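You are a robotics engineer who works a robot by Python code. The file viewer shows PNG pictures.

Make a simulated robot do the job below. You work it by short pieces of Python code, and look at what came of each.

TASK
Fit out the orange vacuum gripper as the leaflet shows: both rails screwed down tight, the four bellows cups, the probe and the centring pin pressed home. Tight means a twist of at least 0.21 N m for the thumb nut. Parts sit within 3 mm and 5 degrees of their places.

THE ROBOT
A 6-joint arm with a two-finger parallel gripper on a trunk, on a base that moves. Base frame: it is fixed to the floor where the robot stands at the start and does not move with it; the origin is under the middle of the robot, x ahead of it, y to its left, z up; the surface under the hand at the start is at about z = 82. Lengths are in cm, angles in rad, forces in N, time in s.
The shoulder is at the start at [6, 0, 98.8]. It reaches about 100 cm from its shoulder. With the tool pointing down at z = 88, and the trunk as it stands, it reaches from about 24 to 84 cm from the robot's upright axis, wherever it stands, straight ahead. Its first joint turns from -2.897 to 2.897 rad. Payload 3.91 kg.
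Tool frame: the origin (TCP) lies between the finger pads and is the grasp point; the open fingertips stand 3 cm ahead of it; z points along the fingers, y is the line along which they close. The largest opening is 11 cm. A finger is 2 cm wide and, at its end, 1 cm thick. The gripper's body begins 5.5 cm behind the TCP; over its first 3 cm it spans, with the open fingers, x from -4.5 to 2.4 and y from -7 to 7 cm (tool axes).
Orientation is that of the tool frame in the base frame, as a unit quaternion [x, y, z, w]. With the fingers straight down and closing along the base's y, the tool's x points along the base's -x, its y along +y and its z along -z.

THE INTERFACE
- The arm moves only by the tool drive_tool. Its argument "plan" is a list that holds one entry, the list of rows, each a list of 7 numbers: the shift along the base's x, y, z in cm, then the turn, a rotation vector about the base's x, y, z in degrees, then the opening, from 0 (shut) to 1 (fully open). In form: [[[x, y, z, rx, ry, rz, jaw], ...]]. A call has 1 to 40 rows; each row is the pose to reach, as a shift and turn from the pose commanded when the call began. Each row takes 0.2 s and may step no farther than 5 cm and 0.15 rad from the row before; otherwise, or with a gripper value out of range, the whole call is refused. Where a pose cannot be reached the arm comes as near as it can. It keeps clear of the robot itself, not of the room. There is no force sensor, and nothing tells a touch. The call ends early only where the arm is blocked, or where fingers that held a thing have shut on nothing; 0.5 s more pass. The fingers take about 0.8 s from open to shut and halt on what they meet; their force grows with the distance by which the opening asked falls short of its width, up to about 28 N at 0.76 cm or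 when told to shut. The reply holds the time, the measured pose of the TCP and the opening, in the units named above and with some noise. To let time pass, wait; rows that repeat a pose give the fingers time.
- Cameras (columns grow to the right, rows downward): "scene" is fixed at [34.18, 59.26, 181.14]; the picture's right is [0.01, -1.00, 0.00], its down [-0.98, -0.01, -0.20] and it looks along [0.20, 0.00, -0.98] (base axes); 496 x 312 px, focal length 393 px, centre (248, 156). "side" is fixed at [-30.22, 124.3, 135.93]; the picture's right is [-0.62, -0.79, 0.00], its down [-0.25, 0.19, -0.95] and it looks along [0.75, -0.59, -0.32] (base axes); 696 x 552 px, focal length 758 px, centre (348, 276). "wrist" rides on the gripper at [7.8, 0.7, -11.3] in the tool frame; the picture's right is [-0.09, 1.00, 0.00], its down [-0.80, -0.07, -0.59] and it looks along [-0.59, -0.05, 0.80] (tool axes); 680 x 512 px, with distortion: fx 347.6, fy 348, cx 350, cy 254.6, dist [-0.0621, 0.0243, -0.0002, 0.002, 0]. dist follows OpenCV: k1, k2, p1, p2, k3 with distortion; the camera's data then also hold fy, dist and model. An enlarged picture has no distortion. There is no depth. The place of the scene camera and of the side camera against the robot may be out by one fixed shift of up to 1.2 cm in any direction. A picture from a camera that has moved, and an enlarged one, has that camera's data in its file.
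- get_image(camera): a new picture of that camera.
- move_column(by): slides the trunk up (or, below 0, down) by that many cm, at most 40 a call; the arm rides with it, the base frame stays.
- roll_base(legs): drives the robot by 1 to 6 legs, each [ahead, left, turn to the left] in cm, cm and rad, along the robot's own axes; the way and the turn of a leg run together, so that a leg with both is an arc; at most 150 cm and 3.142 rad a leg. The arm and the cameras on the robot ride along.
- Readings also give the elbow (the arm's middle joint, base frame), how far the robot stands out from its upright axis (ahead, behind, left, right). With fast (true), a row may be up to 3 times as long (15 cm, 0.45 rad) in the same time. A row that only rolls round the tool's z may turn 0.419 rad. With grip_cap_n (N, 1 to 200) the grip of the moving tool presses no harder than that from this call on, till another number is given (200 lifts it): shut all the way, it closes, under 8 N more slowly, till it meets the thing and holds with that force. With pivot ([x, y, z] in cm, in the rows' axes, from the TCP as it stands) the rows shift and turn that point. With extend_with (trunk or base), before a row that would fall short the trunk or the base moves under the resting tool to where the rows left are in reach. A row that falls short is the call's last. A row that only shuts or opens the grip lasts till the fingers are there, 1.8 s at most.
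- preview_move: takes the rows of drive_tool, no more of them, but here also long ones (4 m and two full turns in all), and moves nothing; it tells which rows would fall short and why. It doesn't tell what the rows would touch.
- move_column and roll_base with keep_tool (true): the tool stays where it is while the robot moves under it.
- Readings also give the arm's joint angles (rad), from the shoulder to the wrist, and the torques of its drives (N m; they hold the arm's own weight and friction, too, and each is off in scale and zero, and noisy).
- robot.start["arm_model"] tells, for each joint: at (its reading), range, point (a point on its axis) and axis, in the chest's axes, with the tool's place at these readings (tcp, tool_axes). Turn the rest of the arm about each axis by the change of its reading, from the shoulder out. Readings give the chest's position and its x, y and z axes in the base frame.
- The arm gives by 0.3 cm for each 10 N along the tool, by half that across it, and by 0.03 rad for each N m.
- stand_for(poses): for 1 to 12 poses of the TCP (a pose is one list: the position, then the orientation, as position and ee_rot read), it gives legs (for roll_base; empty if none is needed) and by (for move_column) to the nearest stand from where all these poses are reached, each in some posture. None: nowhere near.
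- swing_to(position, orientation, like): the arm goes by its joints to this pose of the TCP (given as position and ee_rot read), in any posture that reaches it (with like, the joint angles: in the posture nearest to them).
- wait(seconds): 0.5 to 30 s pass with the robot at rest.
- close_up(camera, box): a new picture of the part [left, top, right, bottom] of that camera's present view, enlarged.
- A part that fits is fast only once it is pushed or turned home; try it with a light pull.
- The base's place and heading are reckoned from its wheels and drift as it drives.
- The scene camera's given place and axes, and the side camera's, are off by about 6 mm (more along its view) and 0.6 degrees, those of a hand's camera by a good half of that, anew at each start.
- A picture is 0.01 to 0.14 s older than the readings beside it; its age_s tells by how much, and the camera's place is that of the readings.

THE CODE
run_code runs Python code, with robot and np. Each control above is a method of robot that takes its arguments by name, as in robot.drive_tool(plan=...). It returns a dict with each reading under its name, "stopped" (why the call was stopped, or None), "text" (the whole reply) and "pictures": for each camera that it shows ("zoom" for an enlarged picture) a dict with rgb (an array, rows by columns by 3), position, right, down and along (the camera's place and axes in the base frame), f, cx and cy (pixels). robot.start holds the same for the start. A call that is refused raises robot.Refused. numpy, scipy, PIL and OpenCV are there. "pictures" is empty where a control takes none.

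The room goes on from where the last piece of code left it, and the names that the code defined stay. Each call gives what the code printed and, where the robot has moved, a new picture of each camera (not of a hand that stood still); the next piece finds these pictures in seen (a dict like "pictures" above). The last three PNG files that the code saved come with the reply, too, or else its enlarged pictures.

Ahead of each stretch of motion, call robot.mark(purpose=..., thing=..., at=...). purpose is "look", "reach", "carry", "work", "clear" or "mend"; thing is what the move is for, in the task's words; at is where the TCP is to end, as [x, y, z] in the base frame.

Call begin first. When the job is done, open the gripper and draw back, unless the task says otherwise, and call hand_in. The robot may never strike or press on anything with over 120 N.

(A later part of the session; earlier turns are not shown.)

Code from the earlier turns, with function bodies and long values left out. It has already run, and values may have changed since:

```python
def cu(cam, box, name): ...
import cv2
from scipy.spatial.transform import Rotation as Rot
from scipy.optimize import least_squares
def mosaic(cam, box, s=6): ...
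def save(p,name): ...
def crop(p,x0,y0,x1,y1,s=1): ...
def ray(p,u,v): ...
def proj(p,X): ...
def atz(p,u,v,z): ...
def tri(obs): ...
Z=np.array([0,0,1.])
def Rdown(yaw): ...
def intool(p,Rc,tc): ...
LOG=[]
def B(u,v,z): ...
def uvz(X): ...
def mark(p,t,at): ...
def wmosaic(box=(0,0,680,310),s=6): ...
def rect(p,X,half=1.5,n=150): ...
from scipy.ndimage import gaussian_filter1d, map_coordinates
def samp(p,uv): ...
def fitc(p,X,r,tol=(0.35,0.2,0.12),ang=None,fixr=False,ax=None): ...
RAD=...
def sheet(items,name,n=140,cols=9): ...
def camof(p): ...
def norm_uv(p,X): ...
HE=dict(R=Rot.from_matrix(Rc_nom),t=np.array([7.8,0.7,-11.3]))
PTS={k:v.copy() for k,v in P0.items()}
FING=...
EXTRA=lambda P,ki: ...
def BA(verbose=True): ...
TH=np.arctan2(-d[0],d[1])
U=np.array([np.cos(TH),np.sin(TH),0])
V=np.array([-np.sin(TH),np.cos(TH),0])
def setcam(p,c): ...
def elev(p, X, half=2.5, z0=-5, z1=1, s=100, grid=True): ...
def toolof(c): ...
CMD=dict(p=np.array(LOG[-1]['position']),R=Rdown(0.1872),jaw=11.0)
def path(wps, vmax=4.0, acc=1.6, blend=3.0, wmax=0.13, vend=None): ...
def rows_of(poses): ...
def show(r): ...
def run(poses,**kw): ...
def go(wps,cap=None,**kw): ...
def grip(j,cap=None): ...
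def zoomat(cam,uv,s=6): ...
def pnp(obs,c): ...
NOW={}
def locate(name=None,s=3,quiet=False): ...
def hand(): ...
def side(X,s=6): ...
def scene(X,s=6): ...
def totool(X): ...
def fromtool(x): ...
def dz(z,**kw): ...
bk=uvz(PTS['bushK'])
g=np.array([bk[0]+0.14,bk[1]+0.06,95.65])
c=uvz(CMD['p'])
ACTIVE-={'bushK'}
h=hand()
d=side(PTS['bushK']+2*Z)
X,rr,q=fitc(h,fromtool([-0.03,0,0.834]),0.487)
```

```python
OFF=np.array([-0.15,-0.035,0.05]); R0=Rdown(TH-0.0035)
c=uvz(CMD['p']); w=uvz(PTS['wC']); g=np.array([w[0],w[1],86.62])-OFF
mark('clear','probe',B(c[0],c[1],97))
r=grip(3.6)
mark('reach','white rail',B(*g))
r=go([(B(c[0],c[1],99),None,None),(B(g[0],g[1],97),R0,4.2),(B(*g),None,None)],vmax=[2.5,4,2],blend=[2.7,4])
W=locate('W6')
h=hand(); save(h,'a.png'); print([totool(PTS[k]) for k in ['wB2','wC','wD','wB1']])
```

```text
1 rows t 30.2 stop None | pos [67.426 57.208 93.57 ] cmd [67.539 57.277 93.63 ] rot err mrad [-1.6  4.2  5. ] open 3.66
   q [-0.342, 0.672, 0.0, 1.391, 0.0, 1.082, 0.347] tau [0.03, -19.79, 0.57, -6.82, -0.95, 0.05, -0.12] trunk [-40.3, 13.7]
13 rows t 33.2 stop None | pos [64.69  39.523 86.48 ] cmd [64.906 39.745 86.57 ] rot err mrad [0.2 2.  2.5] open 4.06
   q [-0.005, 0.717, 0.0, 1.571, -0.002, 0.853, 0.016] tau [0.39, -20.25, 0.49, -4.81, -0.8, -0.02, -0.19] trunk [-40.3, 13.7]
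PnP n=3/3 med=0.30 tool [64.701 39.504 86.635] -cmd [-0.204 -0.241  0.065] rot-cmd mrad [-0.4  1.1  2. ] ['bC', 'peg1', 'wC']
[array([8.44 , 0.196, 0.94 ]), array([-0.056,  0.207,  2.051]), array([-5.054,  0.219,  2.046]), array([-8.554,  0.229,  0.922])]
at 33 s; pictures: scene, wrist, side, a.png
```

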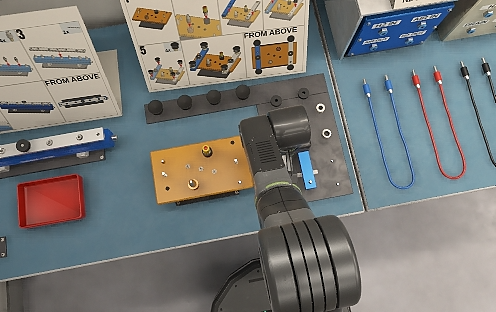

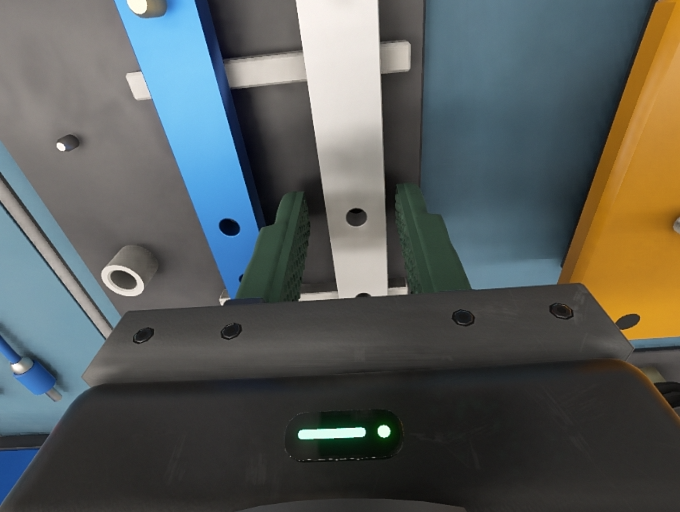

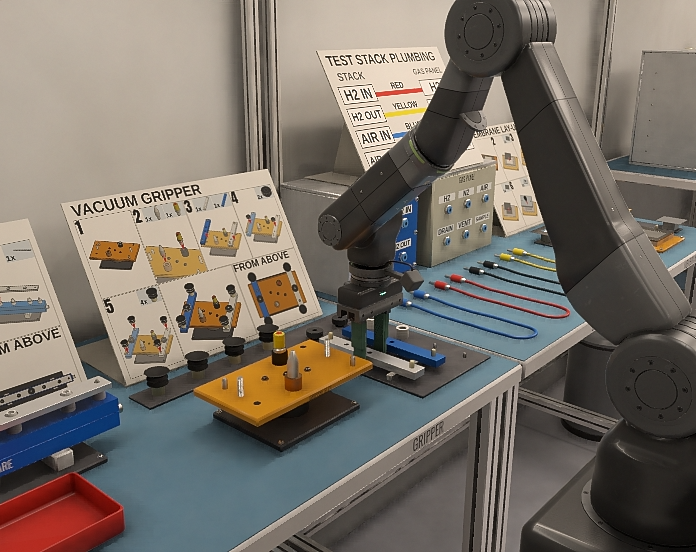

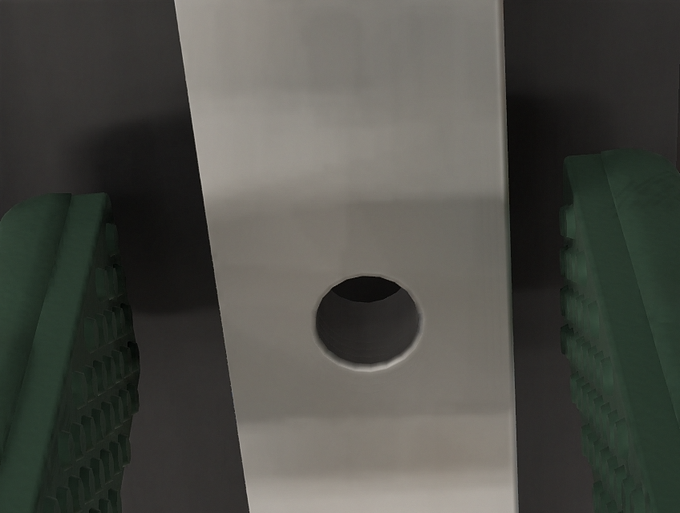

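```python
p=CMD['p']+0.15*V+0.04*U
r=run([(p,CMD['R'],3.4),(p,CMD['R'],0.0)])
ACTIVE-={'wB1','wB2','wC','wD'}
W=locate()
h=hand(); d=side(PTS['wC'],4); save(h,'a.png'); save(d,'b.png')
X,rr,q=fitc(h,PTS['wC'],0.47); print(uvz(X),rr,q,totool(X))
def edgeline(p,A,Bp,n,half=0.25,N=40):
    ts=np.linspace(0,1,N); ss=np.linspace(-half,half,101)
    pts=A[None,None]+ts[:,None,None]*(Bp-A)+ss[None,:,None]*n
    uv=proj(p,pts); pr=samp(p,uv); step=np.linalg.norm(uv[:,1]-uv[:,0],axis=-1).mean()
    g=np.linalg.norm(gaussian_filter1d(pr,max(1,0.8/step),axis=1,order=1,mode='nearest'),axis=-1); e=ss[g.argmax(1)]
    s=least_squares(lambda x:x[0]*(1-ts)+x[1]*ts-e,[np.median(e)]*2,loss='cauchy',f_scale=0.01)
    return s.x,float(np.mean(np.abs(s.fun)<0.015))
def railedges(zt):
    p=intool(NOW['W'],HE['R'].as_matrix(),HE['t'])
    for s in (-1,1):
        x,q=edgeline(p,np.array([1.5,1.2*s,zt]),np.array([7.3,1.2*s,zt]),np.array([0,1.,0])); print('edge',s,x+1.2*s,q)
railedges(totool(X)[2]); wz=totool(X)
```

```text
2 rows t 33.9 stop None | pos [64.851 39.738 86.53 ] cmd [64.946 39.895 86.57 ] rot err mrad [-1.8  2.2  2.5] open 2.6
   q [-0.01, 0.719, 0.0, 1.566, -0.002, 0.857, 0.021] tau [0.04, -19.32, 0.69, -5.44, -0.72, 0.15, -0.15] trunk [-40.3, 13.7]
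PnP n=3/3 med=0.10 tool [64.827 39.695 86.67 ] -cmd [-0.119 -0.2    0.1  ] rot-cmd mrad [-2.   0.9  0.7] ['bC', 'bD', 'peg1']
[64.774 39.682 84.584] 0.46904777696222943 0.9777777777777777 [ 0.051 -0.009  2.086]
edge -1 [-1.309 -1.318] 1.0
edge 1 [1.293 1.231] 0.85
at 34 s; pictures: scene, wrist, side, a.png, b.png
```

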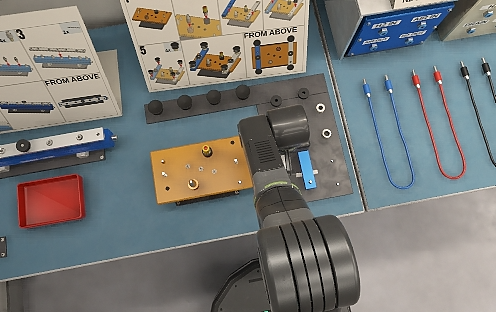

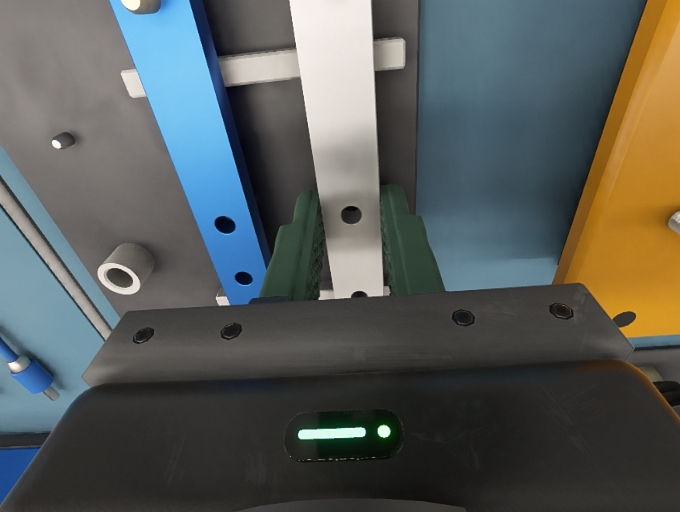

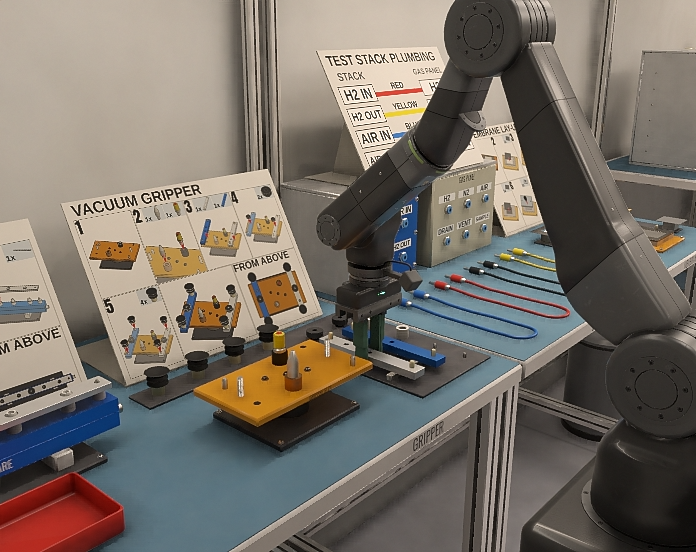

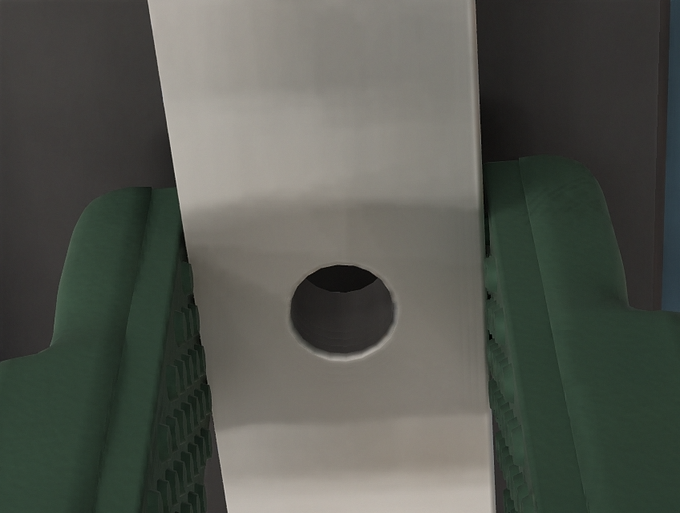

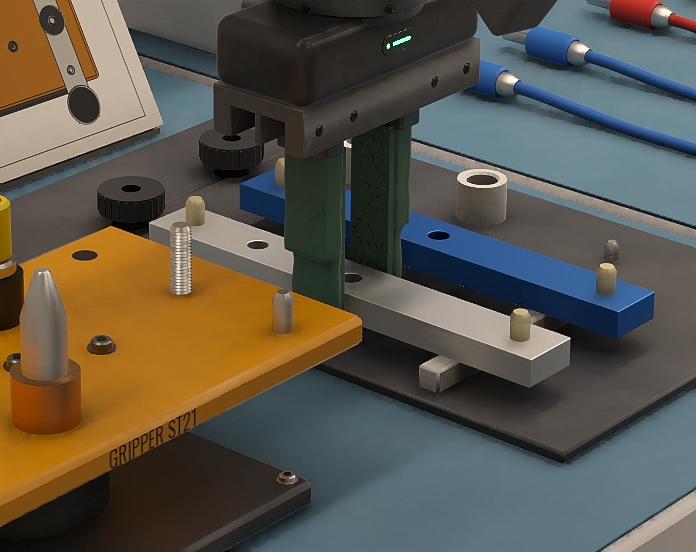

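```python
c=uvz(CMD['p']); s=uvz(PTS['studR']); g=np.array([s[0]-0.05+0.15,s[1]+0.07,94.55])
Y=lambda d:Rdown(TH-0.003+np.radians(d))
poses=path([(B(c[0],c[1],92.6),None,None),(B(c[0]-0.2,42.3,96.5),Y(45),None),(B(c[0]-0.5,45.6,98),Y(90),None),(B(g[0]+0.2,49,97.6),Y(135),None),(B(g[0],g[1],95.6),Y(180),None),(B(*g),None,None)],vmax=[2,2,2,2,2,0.8],blend=2,wmax=0.14)
print(len(poses),robot.preview_move(plan=[rows_of(poses)])['text'])
```

```text
29 would fall short: row 28, 29 (row 28: joint 6 at its end (1 is at the shoulder); short by 0.2 cm and 0.367 rad; another posture of the arm reaches the last pose; with extend_with the robot looks for a place from which the rows are in reach)
at 34 s; pictures: scene, wrist, side
```

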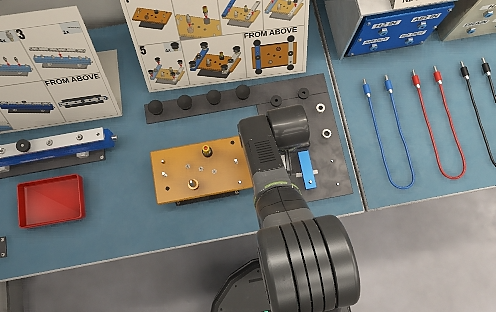

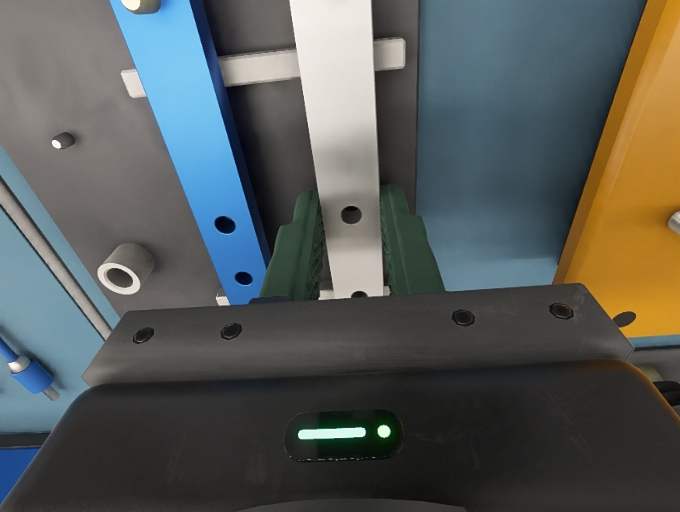

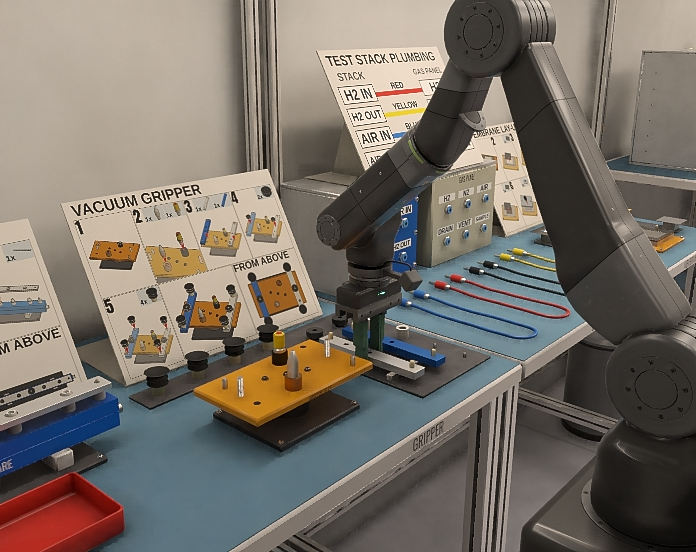

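```python
print(np.array(rows_of(poses))[-4:])
def rows_of(poses):
    out=[]; prev=np.zeros(3)
    for p,R,j in poses:
        v=(R*CMD['R'].inv()).as_rotvec(); n=np.linalg.norm(v)
        if n>1e-6: v=min([v,v-2*np.pi*v/n,v+2*np.pi*v/n],key=lambda w:np.linalg.norm(w-prev))
        prev=v; out.append([*map(float,p-CMD['p']),*map(float,np.degrees(v)),float(np.clip(j/11,0,1))])
    return out
print(np.array(rows_of(poses)))
print(len(poses),robot.preview_move(plan=[rows_of(poses)])['text'])
```

```text
[[  -2.926   10.302    9.405    0.       0.     172.829    0.   ]
 [  -2.974   10.468    9.168    0.       0.     179.455    0.   ]
 [  -3.046   10.718    8.554   -0.      -0.    -179.971    0.   ]
 [  -3.046   10.72     7.98    -0.      -0.    -179.971    0.   ]]
[[  0.      0.      0.749   0.      0.      0.      0.   ]
 [  0.      0.      2.621   0.      0.      0.      0.   ]
 [ -0.005   0.018   4.556   0.      0.      0.      0.   ]
 [ -0.083   0.31    6.148   0.      0.      2.055   0.   ]
 [ -0.153   0.572   6.862   0.      0.      9.817   0.   ]
 [ -0.245   0.913   7.552   0.      0.     17.58    0.   ]
 [ -0.352   1.312   8.225   0.      0.     25.342   0.   ]
 [ -0.466   1.736   8.861   0.      0.     33.105   0.   ]
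 [ -0.594   2.206   9.422   0.      0.     40.867   0.   ]
 [ -0.726   2.689   9.882   0.      0.     48.63    0.   ]
 [ -0.859   3.173  10.251   0.      0.     56.392   0.   ]
 [ -1.002   3.692  10.562   0.      0.     64.155   0.   ]
 [ -1.154   4.24   10.817   0.      0.     71.917   0.   ]
 [ -1.309   4.793  11.016   0.      0.     79.679   0.   ]
 [ -1.468   5.349  11.158   0.      0.     87.442   0.   ]
 [ -1.63    5.908  11.243   0.      0.     95.204   0.   ]
 [ -1.795   6.469  11.272   0.      0.    102.967   0.   ]
 [ -1.963   7.032  11.244   0.      0.    110.729   0.   ]
 [ -2.129   7.585  11.163   0.      0.    118.492   0.   ]
 [ -2.283   8.099  11.034   0.      0.    126.254   0.   ]
 [ -2.424   8.573  10.857   0.      0.    134.017   0.   ]
 [ -2.551   9.006  10.632   0.      0.    141.779   0.   ]
 [ -2.666   9.399  10.36    0.      0.    149.541   0.   ]
 [ -2.768   9.751  10.04    0.      0.    157.304   0.   ]
 [ -2.855  10.055   9.708   0.      0.    165.066   0.   ]
 [ -2.926  10.302   9.405   0.      0.    172.829   0.   ]
 [ -2.974  10.468   9.168   0.      0.    179.455   0.   ]
 [ -3.046  10.718   8.554   0.      0.    180.029   0.   ]
 [ -3.046  10.72    7.98    0.      0.    180.029   0.   ]]
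29 every row is in reach
at 34 s; pictures: scene, wrist, side
```

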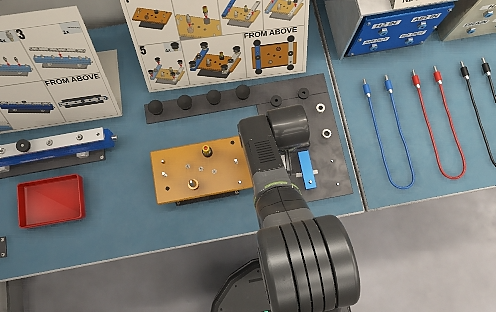

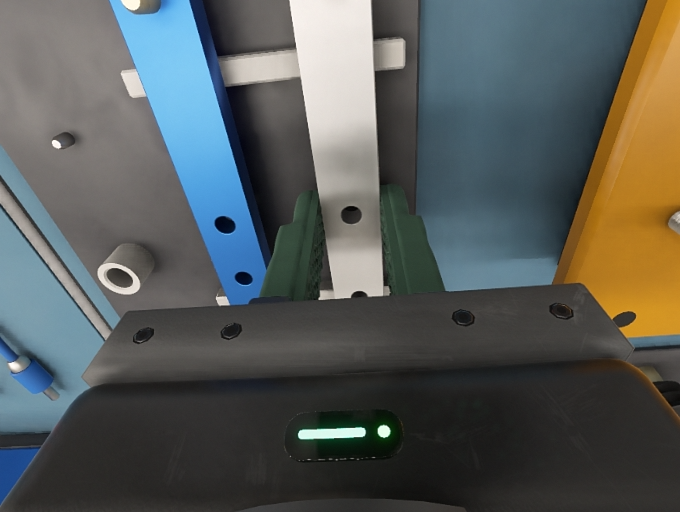

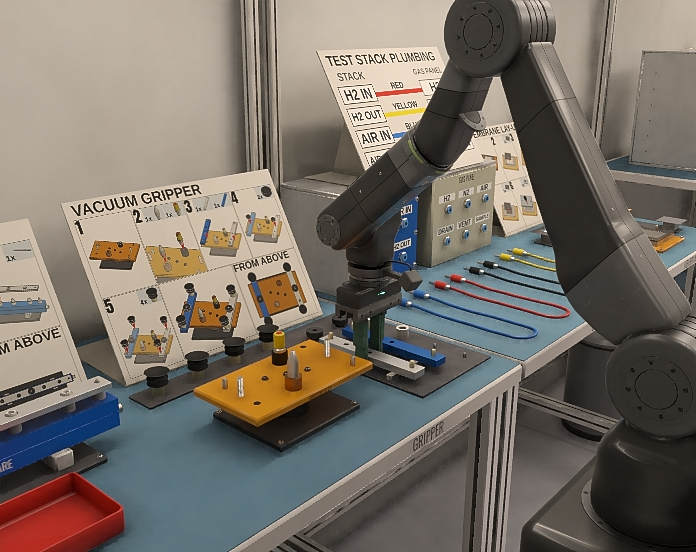

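```python
mark('carry','white rail',B(g[0],g[1],91.35))
r=run(poses)
W=locate('W7')
h=hand(); d=side(PTS['studR'],4); save(h,'a.png'); save(d,'b.png')
X,rr,q=fitc(h,fromtool(wz),0.47); print(uvz(X),rr,q,totool(X),'stud',uvz(PTS['studR']))
railedges(wz[2])
```

```text
29 rows t 40.0 stop None | pos [63.8   51.046 94.48 ] cmd [63.859 50.986 94.55 ] rot err mrad [ 2.  -0.2  2. ] open 2.6
   q [-0.243, 0.569, 0.0, 1.536, 0.002, 1.035, -2.89] tau [0.54, -19.01, 0.47, -6.65, -0.88, -0.08, -0.14] trunk [-40.3, 13.7]
PnP n=9/9 med=0.23 tool [64.097 50.901 94.617] -cmd [ 0.238 -0.085  0.067] rot-cmd mrad [1.  2.2 1.3] 
[64.135 50.905 92.53 ] 0.48472528090564 0.9111111111111111 [ 0.042 -0.001  2.086] stud [63.759 50.916 90.802]
edge -1 [-1.306 -1.314] 1.0
edge 1 [1.273 1.255] 1.0
at 40 s; pictures: scene, wrist, side, a.png, b.png
```

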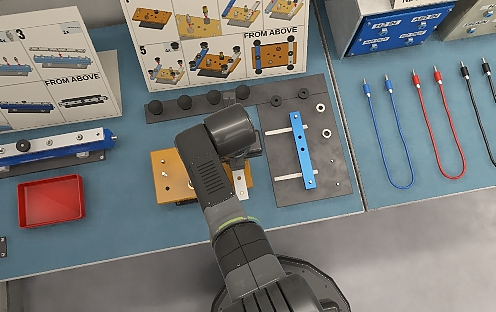

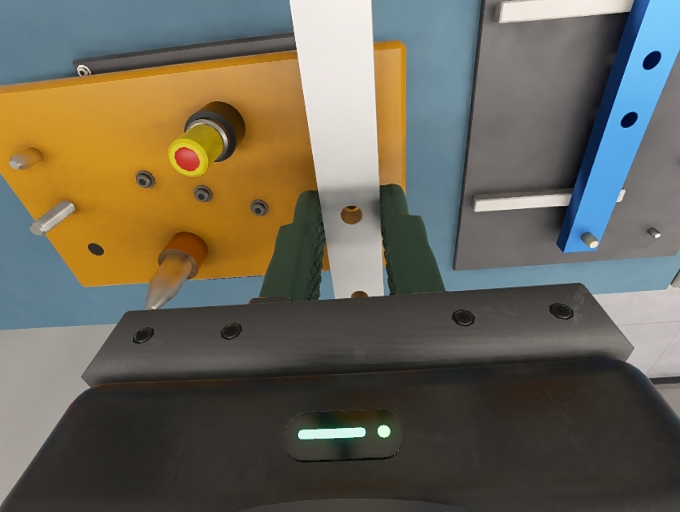

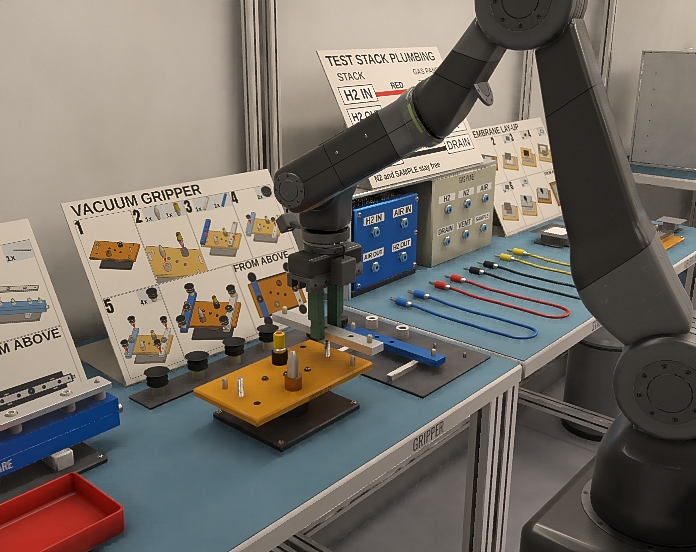

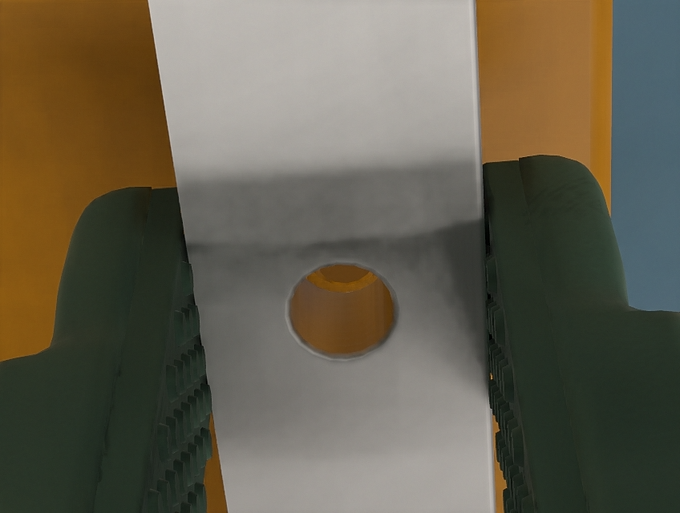

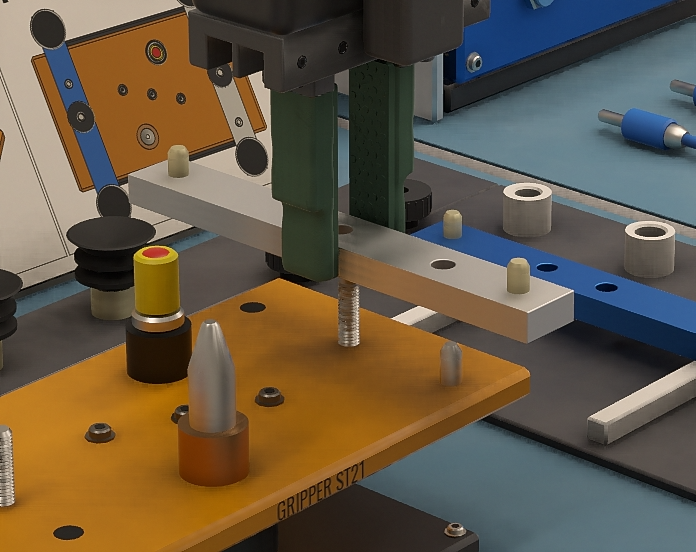

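```python
for nm,x,rad in [('barbFar',[8.5+.042,0,2.086-1.12],.28),('barbNear',[-8.5+.042,0,2.086-1.12],.28),('dowhole',[-5+.042,0,2.086],.44)]:
    X=fromtool(x); d=side(X); Xd,rr,q=fitc(d,X,rad,tol=(0.6,0.35,0.2)); print(nm,uvz(X),'side',uvz(Xd),round(rr,3),q)
    if x[0]<0:
        s_=scene(X); Xs,rr,q=fitc(s_,X,rad,tol=(0.6,0.35,0.2)); print('   scene',uvz(Xs),round(rr,3),q,uvz(tri([(d,*proj(d,Xd)),(s_,*proj(s_,Xs))])[0]))
def overlay(p,pts,col=(255,0,0)):
    im=np.asarray(p['rgb']).astype('uint8').copy()
    for X in pts:
        u,v=proj(p,X)-.5; cv2.circle(im,(int(round(u)),int(round(v))),1,col,-1)
    return im
d=side(fromtool([0,0,2])); d['rgb']=(255*(d['rgb']/255.)**0.6)
im=overlay(d,[fromtool([x,y,3]) for x in(-.95,.95) for y in (-1.3,-2.3)]); save(cv2.resize(im[150:450,200:500],None,fx=3,fy=3,interpolation=cv2.INTER_CUBIC),'a.png')
for r_ in LOG:
    if 'true' in r_: print(uvz(r_['true'][0]-r_['position']),uvz((r_['true'][1]*Rot.from_quat(r_['ee_rot']).inv()).as_rotvec())*1000,r_['true'][2])
```

```text
barbFar [72.637 50.888 93.632] side [72.732 50.848 93.632] 0.283 0.7555555555555555
barbNear [55.637 50.917 93.669] side [55.716 50.846 93.669] 0.285 0.8888888888888888
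   scene [55.653 50.923 93.669] 0.283 1.0 [55.649 50.925 93.712]
dowhole [59.135 50.912 92.541] side [59.206 50.839 92.541] 0.44 0.9444444444444444
   scene [59.142 50.92  92.541] 0.466 1.0 [59.135 50.92  92.587]
[-0.155  0.011  0.165] [ 0.181 -3.162 -1.738] 5
[ 0.045 -0.041  0.111] [ 0.484 -1.726 -1.246] 3
[-0.015 -0.064  0.152] [ 1.097 -2.128 -1.217] 3
[-0.105  0.064  0.192] [-0.235 -2.177 -1.931] 13
[ 0.051 -0.099  0.12 ] [ 0.16  -1.366 -1.832] 8
[ 0.056 -0.098  0.12 ] [ 0.824 -1.995 -0.14 ] 8
[-0.064 -0.021  0.183] [ 2.605 -0.667  0.784] 6
[-0.001  0.004  0.03 ] [ 0.302 -0.348  0.952] 5
[-0.029  0.035  0.163] [-0.163 -1.958 -0.484] 14
[ 0.037 -0.02   0.247] [ 0.179 -1.483  0.151] 11
[ 0.029 -0.019  0.24 ] [ 1.531 -2.386 -1.74 ] 11
[ 0.011 -0.019  0.155] [-0.549 -0.912 -0.595] 3
[-0.024 -0.042  0.14 ] [-0.231 -1.305 -1.8  ] 3
[ 0.297 -0.145  0.137] [-0.966  2.349 -0.734] 9
at 40 s; pictures: a.png
```

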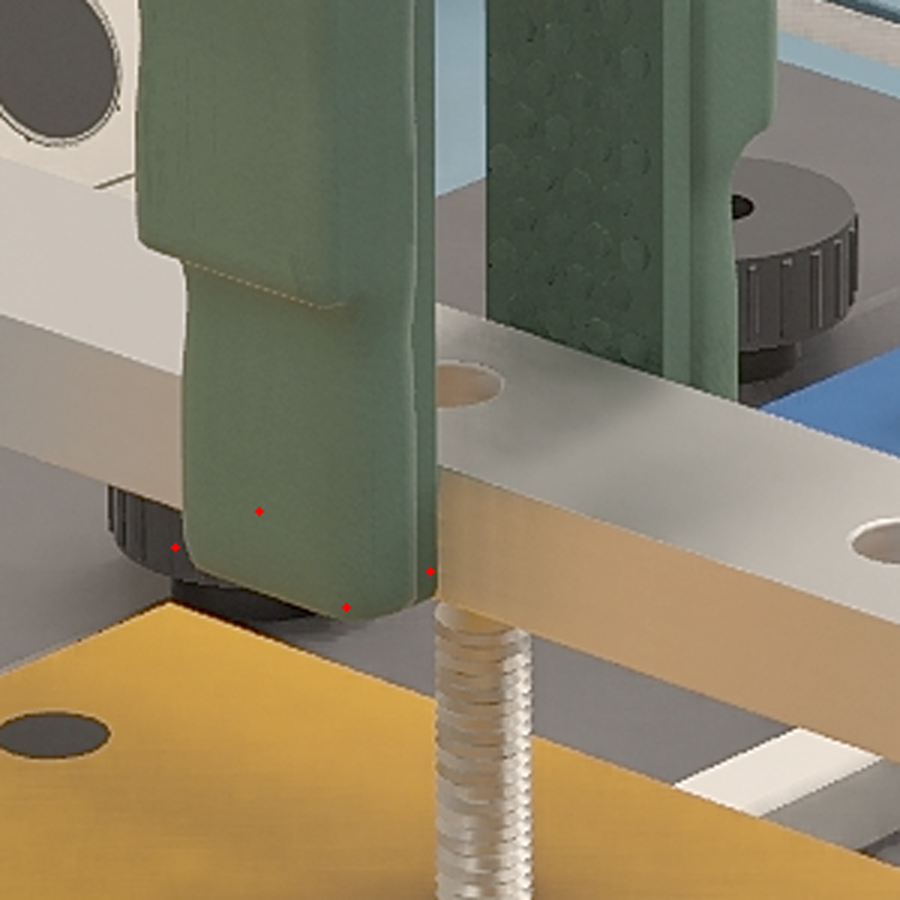

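```python
def fitHE():
    H0=dict(HE); data=[]
    for r_ in LOG:
        if 'true' in r_:
            tp,tR,n=r_['true']
            if 'cam' not in r_: r_['cam']=dict(R=tR*HE['R'],t=tp+tR.apply(HE['t']))
            if n>=8: data.append((r_['cam'],np.array(r_['position']),Rot.from_quat(r_['ee_rot'])))
    def f(x,rep=False):
        H=dict(R=Rot.from_rotvec(x[:3]*0.02)*H0['R'],t=H0['t']+x[3:6]); out=[]
        for c,p,R in data:
            Rt=c['R']*H['R'].inv(); tt=c['t']-Rt.apply(H['t']); a=tt-p-x[6:9]; b=(Rt*R.inv()).as_rotvec()-[0,0,x[9]*0.02]; out+=[a/0.06,b/0.001]
            if rep: print(uvz(a),uvz(b)*1000)
        Q=[]
        for o,s in FING:
            d=H['R'].apply([o[0],o[1],1]); Q.append(H['t']+d*(3-H['t'][2])/d[2])
        Q=np.array(Q); out.append(np.array([(Q[0,0]+Q[1,0])/2,(Q[2,0]+Q[3,0])/2,(Q[0,1]+Q[2,1])/2,(Q[1,1]+Q[3,1])/2,((Q[2,1]+Q[3,1]-Q[0,1]-Q[1,1])/2-11.16)/2])/0.015)
        if rep: print(Q,uvz(x[6:9]),x[9]*20); return H
        return np.concatenate(out+[[x[9]*0.02/0.003]])
    s=least_squares(f,np.zeros(10)); return f(s.x,True)
Xhole=fromtool([0.042,0,2.086-0.045])+0.01*U
H=fitHE(); print(HE['t'],H['t'],(H['R']*HE['R'].inv()).as_rotvec()*1000)
HE.update(H); LOG[-1].pop('cam')
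W=locate(); wz=totool(Xhole); print(wz); railedges(wz[2])
```

```text
[-0.117  0.101  0.018] [-0.667 -0.211 -0.986]
[ 0.04  -0.062 -0.054] [-0.272  0.599 -0.884]
[ 0.044 -0.061 -0.054] [ 0.395 -0.029  0.807]
[-0.04   0.071 -0.011] [-0.593  0.009  0.459]
[0.026 0.017 0.073] [-0.252  0.482  1.098]
[0.017 0.018 0.066] [ 1.099 -0.421 -0.792]
[ 0.03  -0.084 -0.037] [-0.544  0.381  0.211]
[[ 0.975 -5.578  3.   ]
 [-0.97  -5.585  3.   ]
 [ 0.959  5.597  3.   ]
 [-0.958  5.587  3.   ]] [ 0.139 -0.048 -0.045] -0.7791744207159312
[  7.821   0.586 -11.273] [  7.971   0.594 -11.477] [-0.424 -1.967  0.169]
PnP n=9/9 med=0.23 tool [63.969 50.913 94.398] -cmd [ 0.11  -0.073 -0.152] rot-cmd mrad [1.5 0.2 1.5] 
[0.176 0.012 1.822]
edge -1 [-1.286 -1.292] 1.0
edge 1 [1.284 1.266] 1.0
at 40 s; pictures: 299_zoom.png, 300_zoom.png, 301_zoom.png
```

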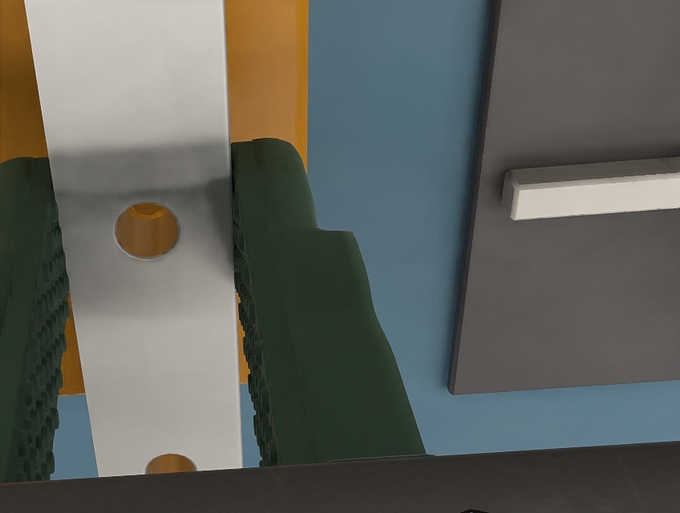

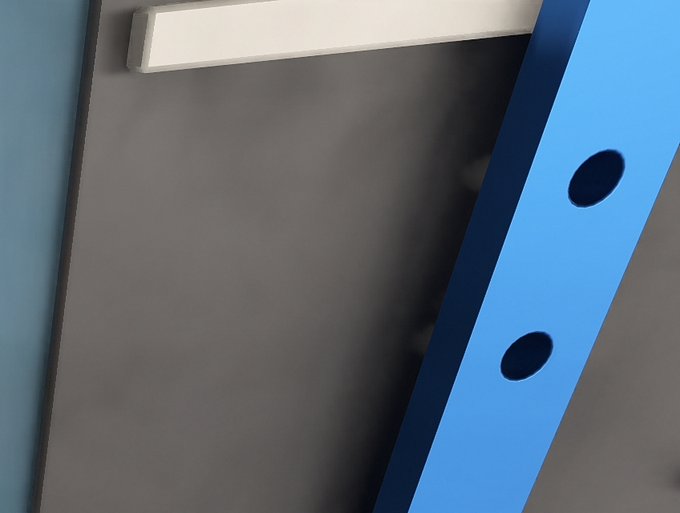

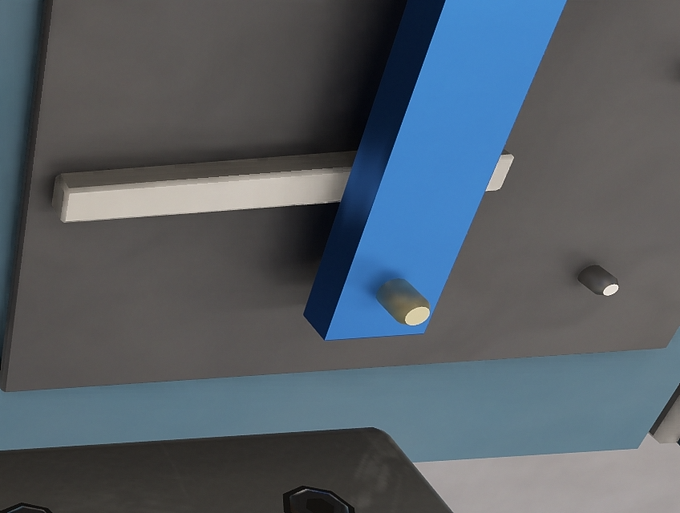

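```python
ROFF=0.139*U-0.048*V-0.045*Z
c=uvz(CMD['p']); g=c+[-0.385,0.01,0]
r=go([(B(g[0],g[1],94.3),None,None),(B(g[0],g[1],93.4),None,None)],vmax=0.4,blend=0.15)
ACTIVE-={'studR','dowR','dotR'}
W=locate()
h=hand(); d=side(PTS['studR'],4); save(h,'a.png'); save(d,'b.png')
X,rr,q=fitc(h,fromtool(wz),0.47); print(uvz(X),rr,q,totool(X),'dowel hole',uvz(fromtool(wz+[-5,0,0])),uvz(PTS['dowR']))
```

```text
4 rows t 41.1 stop None | pos [63.371 50.809 93.28 ] cmd [63.474 50.996 93.4  ] rot err mrad [ 2.  -0.2  0.1] open 2.55
   q [-0.244, 0.579, 0.0, 1.562, 0.002, 0.998, -2.887] tau [-0.24, -18.02, 0.41, -6.6, -0.97, 0.12, -0.11] trunk [-40.3, 13.7]
PnP n=6/6 med=0.33 tool [63.51  50.871 93.216] -cmd [ 0.036 -0.125 -0.184] rot-cmd mrad [ 2.  -1.  -0.1] 
[63.701 50.866 91.394] 0.4778308503220042 0.9444444444444444 [0.19  0.009 1.822] dowel hole [58.687 50.878 91.389] [58.758 50.914 89.603]
at 41 s; pictures: scene, wrist, side, a.png, b.png
```

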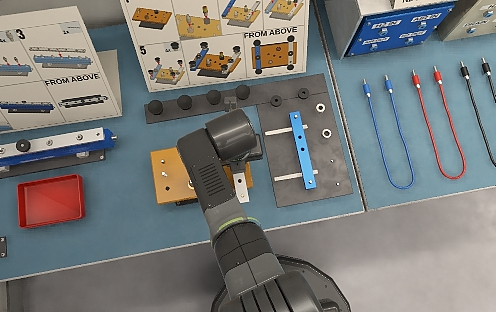

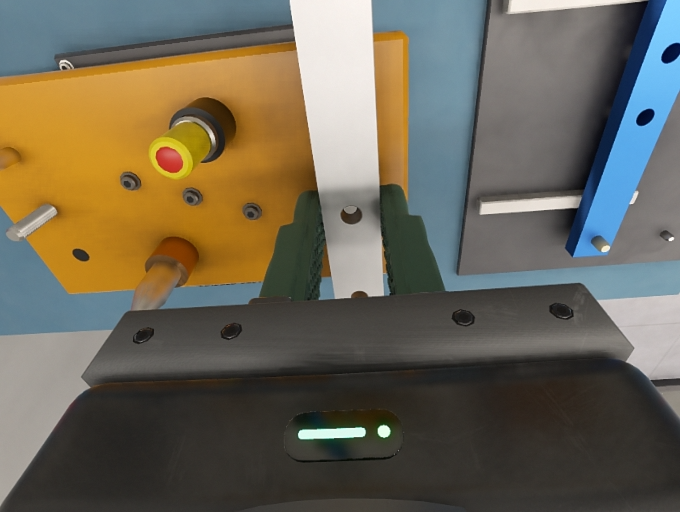

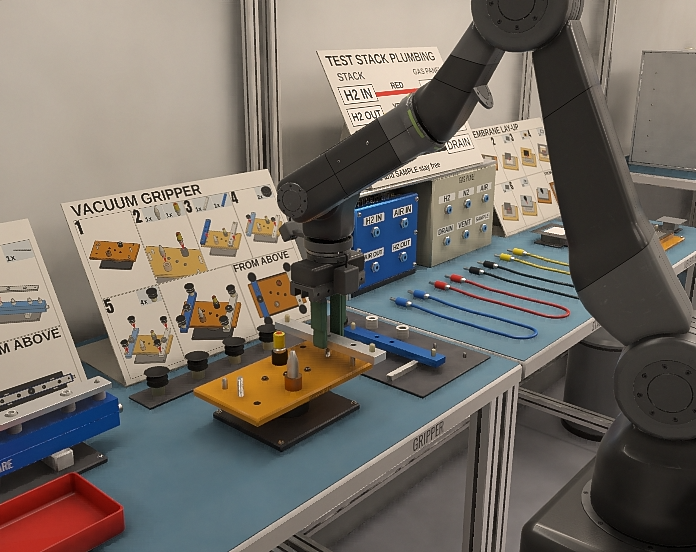

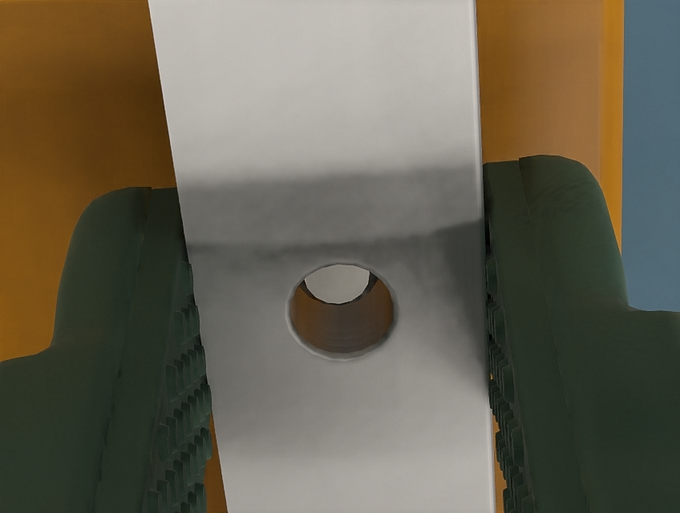

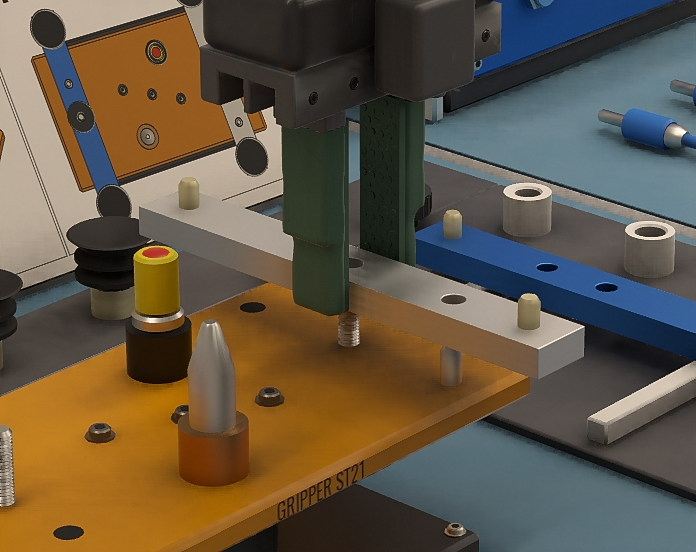

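```python
c=uvz(CMD['p']); g=c+[0.065,0.05,0]
r=go([(B(g[0],g[1],93.0),None,None),(B(g[0],g[1],91.27),None,None)],vmax=0.5,blend=0.15)
W=locate()
h=hand(); d=side(PTS['studR']-Z,4); save(h,'a.png'); save(d,'b.png')
print('hole',uvz(fromtool(wz)))
```

```text
5 rows t 42.7 stop None | pos [63.402 50.925 91.22 ] cmd [63.539 51.046 91.27 ] rot err mrad [ 2.  -0.2  0.1] open 2.55
   q [-0.246, 0.614, 0.0, 1.576, 0.002, 0.948, -2.887] tau [-0.24, -19.08, 0.53, -6.06, -0.98, -0.12, -0.14] trunk [-40.3, 13.7]
PnP n=5/5 med=0.08 tool [63.628 50.928 91.182] -cmd [ 0.089 -0.118 -0.088] rot-cmd mrad [ 1.6 -1.3  0. ] ['bB2', 'dotL', 'scr1', 'scr2', 'scr3']
hole [63.807 50.919 89.36 ]
at 43 s; pictures: scene, wrist, side, a.png, b.png
```

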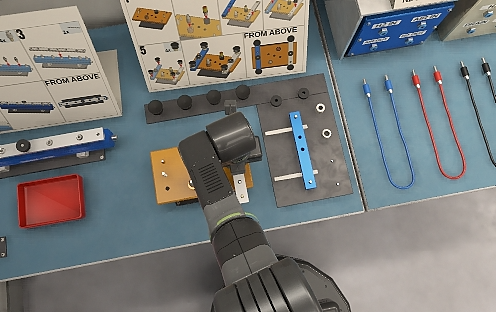

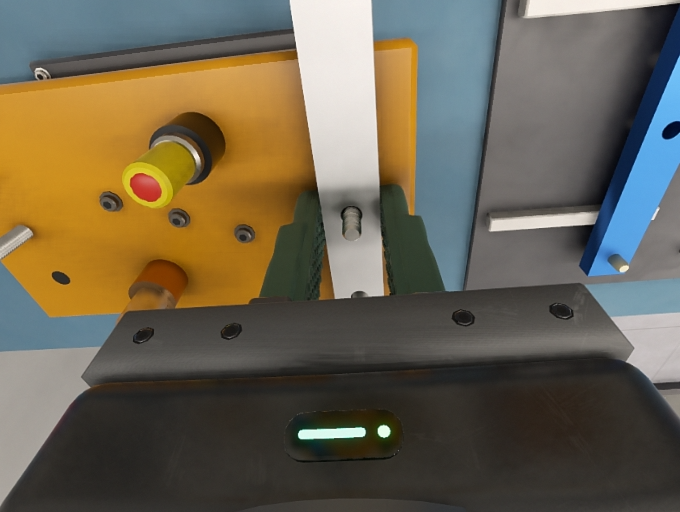

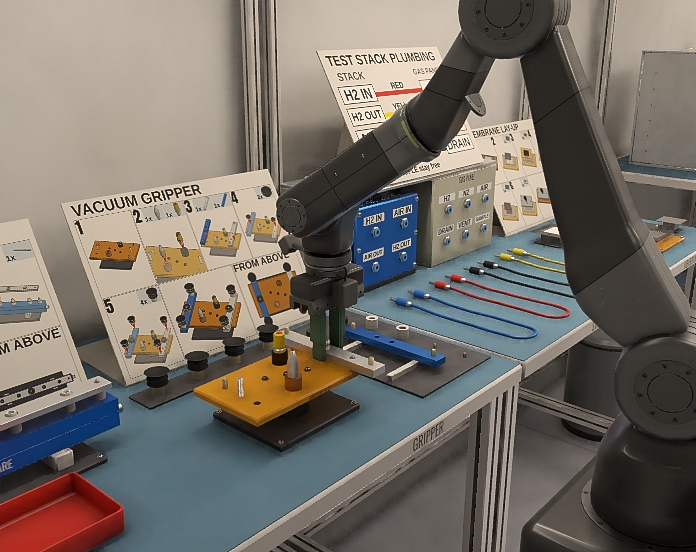

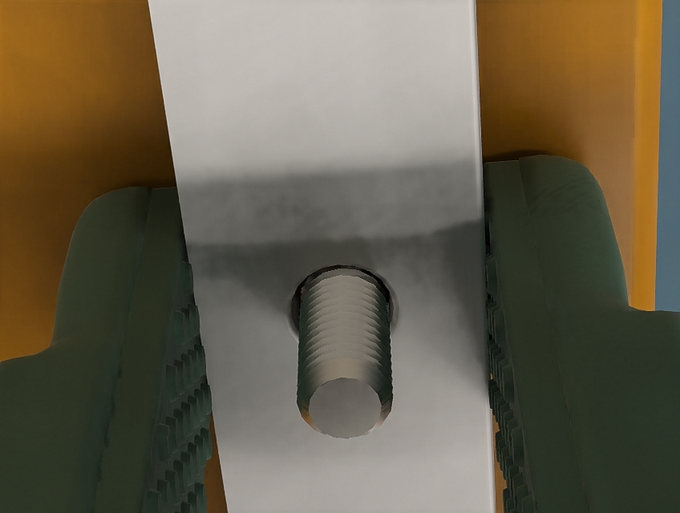

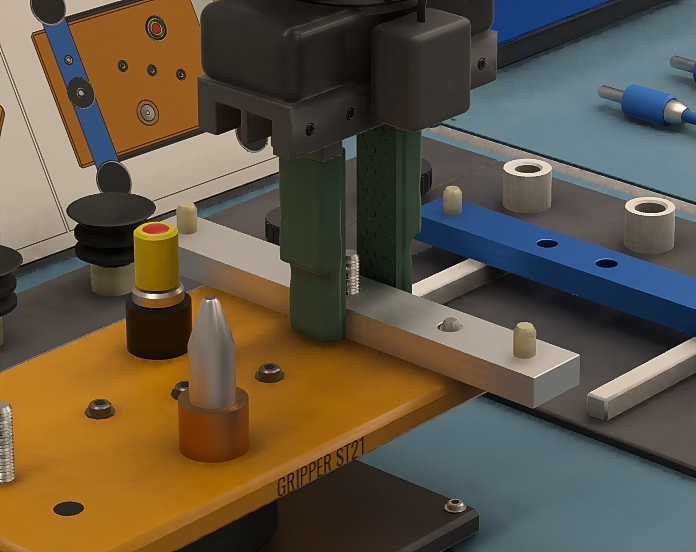

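```python
OFF=np.array([0.0,-0.07,-0.15]); R0=Y(0)
def locate(name=None,s=3,quiet=False):
    r=LOG[-1]; Rt=Rot.from_quat(r['ee_rot']); c0=dict(R=Rt*HE['R'],t=np.array(r['position'])+ROFF+Rt.apply(HE['t'])); c=c0
    W=wmosaic(s=s); Hh,Ww=W['rgb'].shape[:2]
    for it in range(2):
        p=setcam(W,c); obs={}
        for k in sorted(ACTIVE):
            dz=(PTS[k]-p['position'])@p['along']
            if dz<3: continue
            uv=proj(p,PTS[k]); m=(RAD[k]+0.12)*p['f']/dz*1.2
            if not(m<uv[0]<Ww-m and m<uv[1]<Hh-m): continue
            try: X,rr,q=fitc(p,PTS[k],RAD[k],tol=(0.6,0.3,0.12) if it==0 else (0.2,0.1))
            except Exception: continue
            if q>0.7 and abs(rr-RAD[k])<0.025: obs[k]=(norm_uv(p,X),max(0.3/p['f'],0.005/dz))
        if len(obs)<1: print('few features',list(obs)); e={}; break
        c,e=pnp(obs,c0)
    good={k:obs[k] for k in e if e[k]<3}
    tp,tR=toolof(c); NOW.update(p=tp,R=tR,cam=c,W=setcam(W,c)); r['true']=(tp,tR,len(good)); r['cam']=c
    print(f'PnP n={len(good)}/{len(obs)} med={np.median(list(e.values()) or [0]):.2f}','tool',uvz(tp),'-cmd',uvz(tp-CMD['p']),'rot-cmd mrad',(uvz((tR*CMD['R'].inv()).as_rotvec())*1000).round(1), '' if len(good)>5 else list(good))
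    return NOW['W']
c=uvz(CMD['p']); w=uvz(PTS['bC']); g=np.array([w[0],w[1],86.58])-OFF
mark('clear','white rail',B(c[0],c[1],95))
r=grip(4.3)
mark('reach','blue rail',B(*g))
r=go([(B(c[0],c[1],94.8),None,None),(B(c[0]+.2,46.5,96),Y(135),None),(B(c[0]+.6,40.5,95),Y(90),None),(B(g[0],35.5,92.6),Y(45),None),(B(g[0],g[1],89.6),Y(0),None),(B(*g),None,None)],vmax=[1.8,2,2,2,2,1.3],blend=1.3,wmax=0.145)
W=locate()
h=hand(); save(h,'a.png'); print([totool(PTS[k]) for k in ['bB2','bC','bD','bB1']])
d=side(PTS['studR']-Z,4); save(d,'b.png')
```

```text
1 rows t 43.5 stop None | pos [63.393 50.876 91.26 ] cmd [63.539 51.046 91.27 ] rot err mrad [ 2.  -0.2  0.1] open 4.34
   q [-0.244, 0.614, 0.0, 1.576, 0.002, 0.949, -2.889] tau [-0.15, -17.78, 0.45, -6.16, -0.83, 0.05, -0.14] trunk [-40.3, 13.7]
27 rows t 49.9 stop None | pos [64.803 33.862 86.77 ] cmd [64.756 33.978 86.73 ] rot err mrad [2.4 3.8 4. ] open 4.34
   q [0.112, 0.73, 0.0, 1.536, 0.003, 0.88, -0.106] tau [-0.01, -19.66, 0.41, -5.14, -0.84, -0.03, -0.12] trunk [-40.3, 13.7]
PnP n=2/3 med=0.25 tool [64.906 33.851 86.485] -cmd [ 0.151 -0.127 -0.245] rot-cmd mrad [-12.1   7.3   5.3] ['bD', 'peg1']
[array([8.638, 0.088, 0.844]), array([0.137, 0.08 , 1.901]), array([-3.062,  0.074,  1.878]), array([-8.359,  0.054,  0.72 ])]
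at 50 s; pictures: scene, wrist, side, a.png, b.png
```

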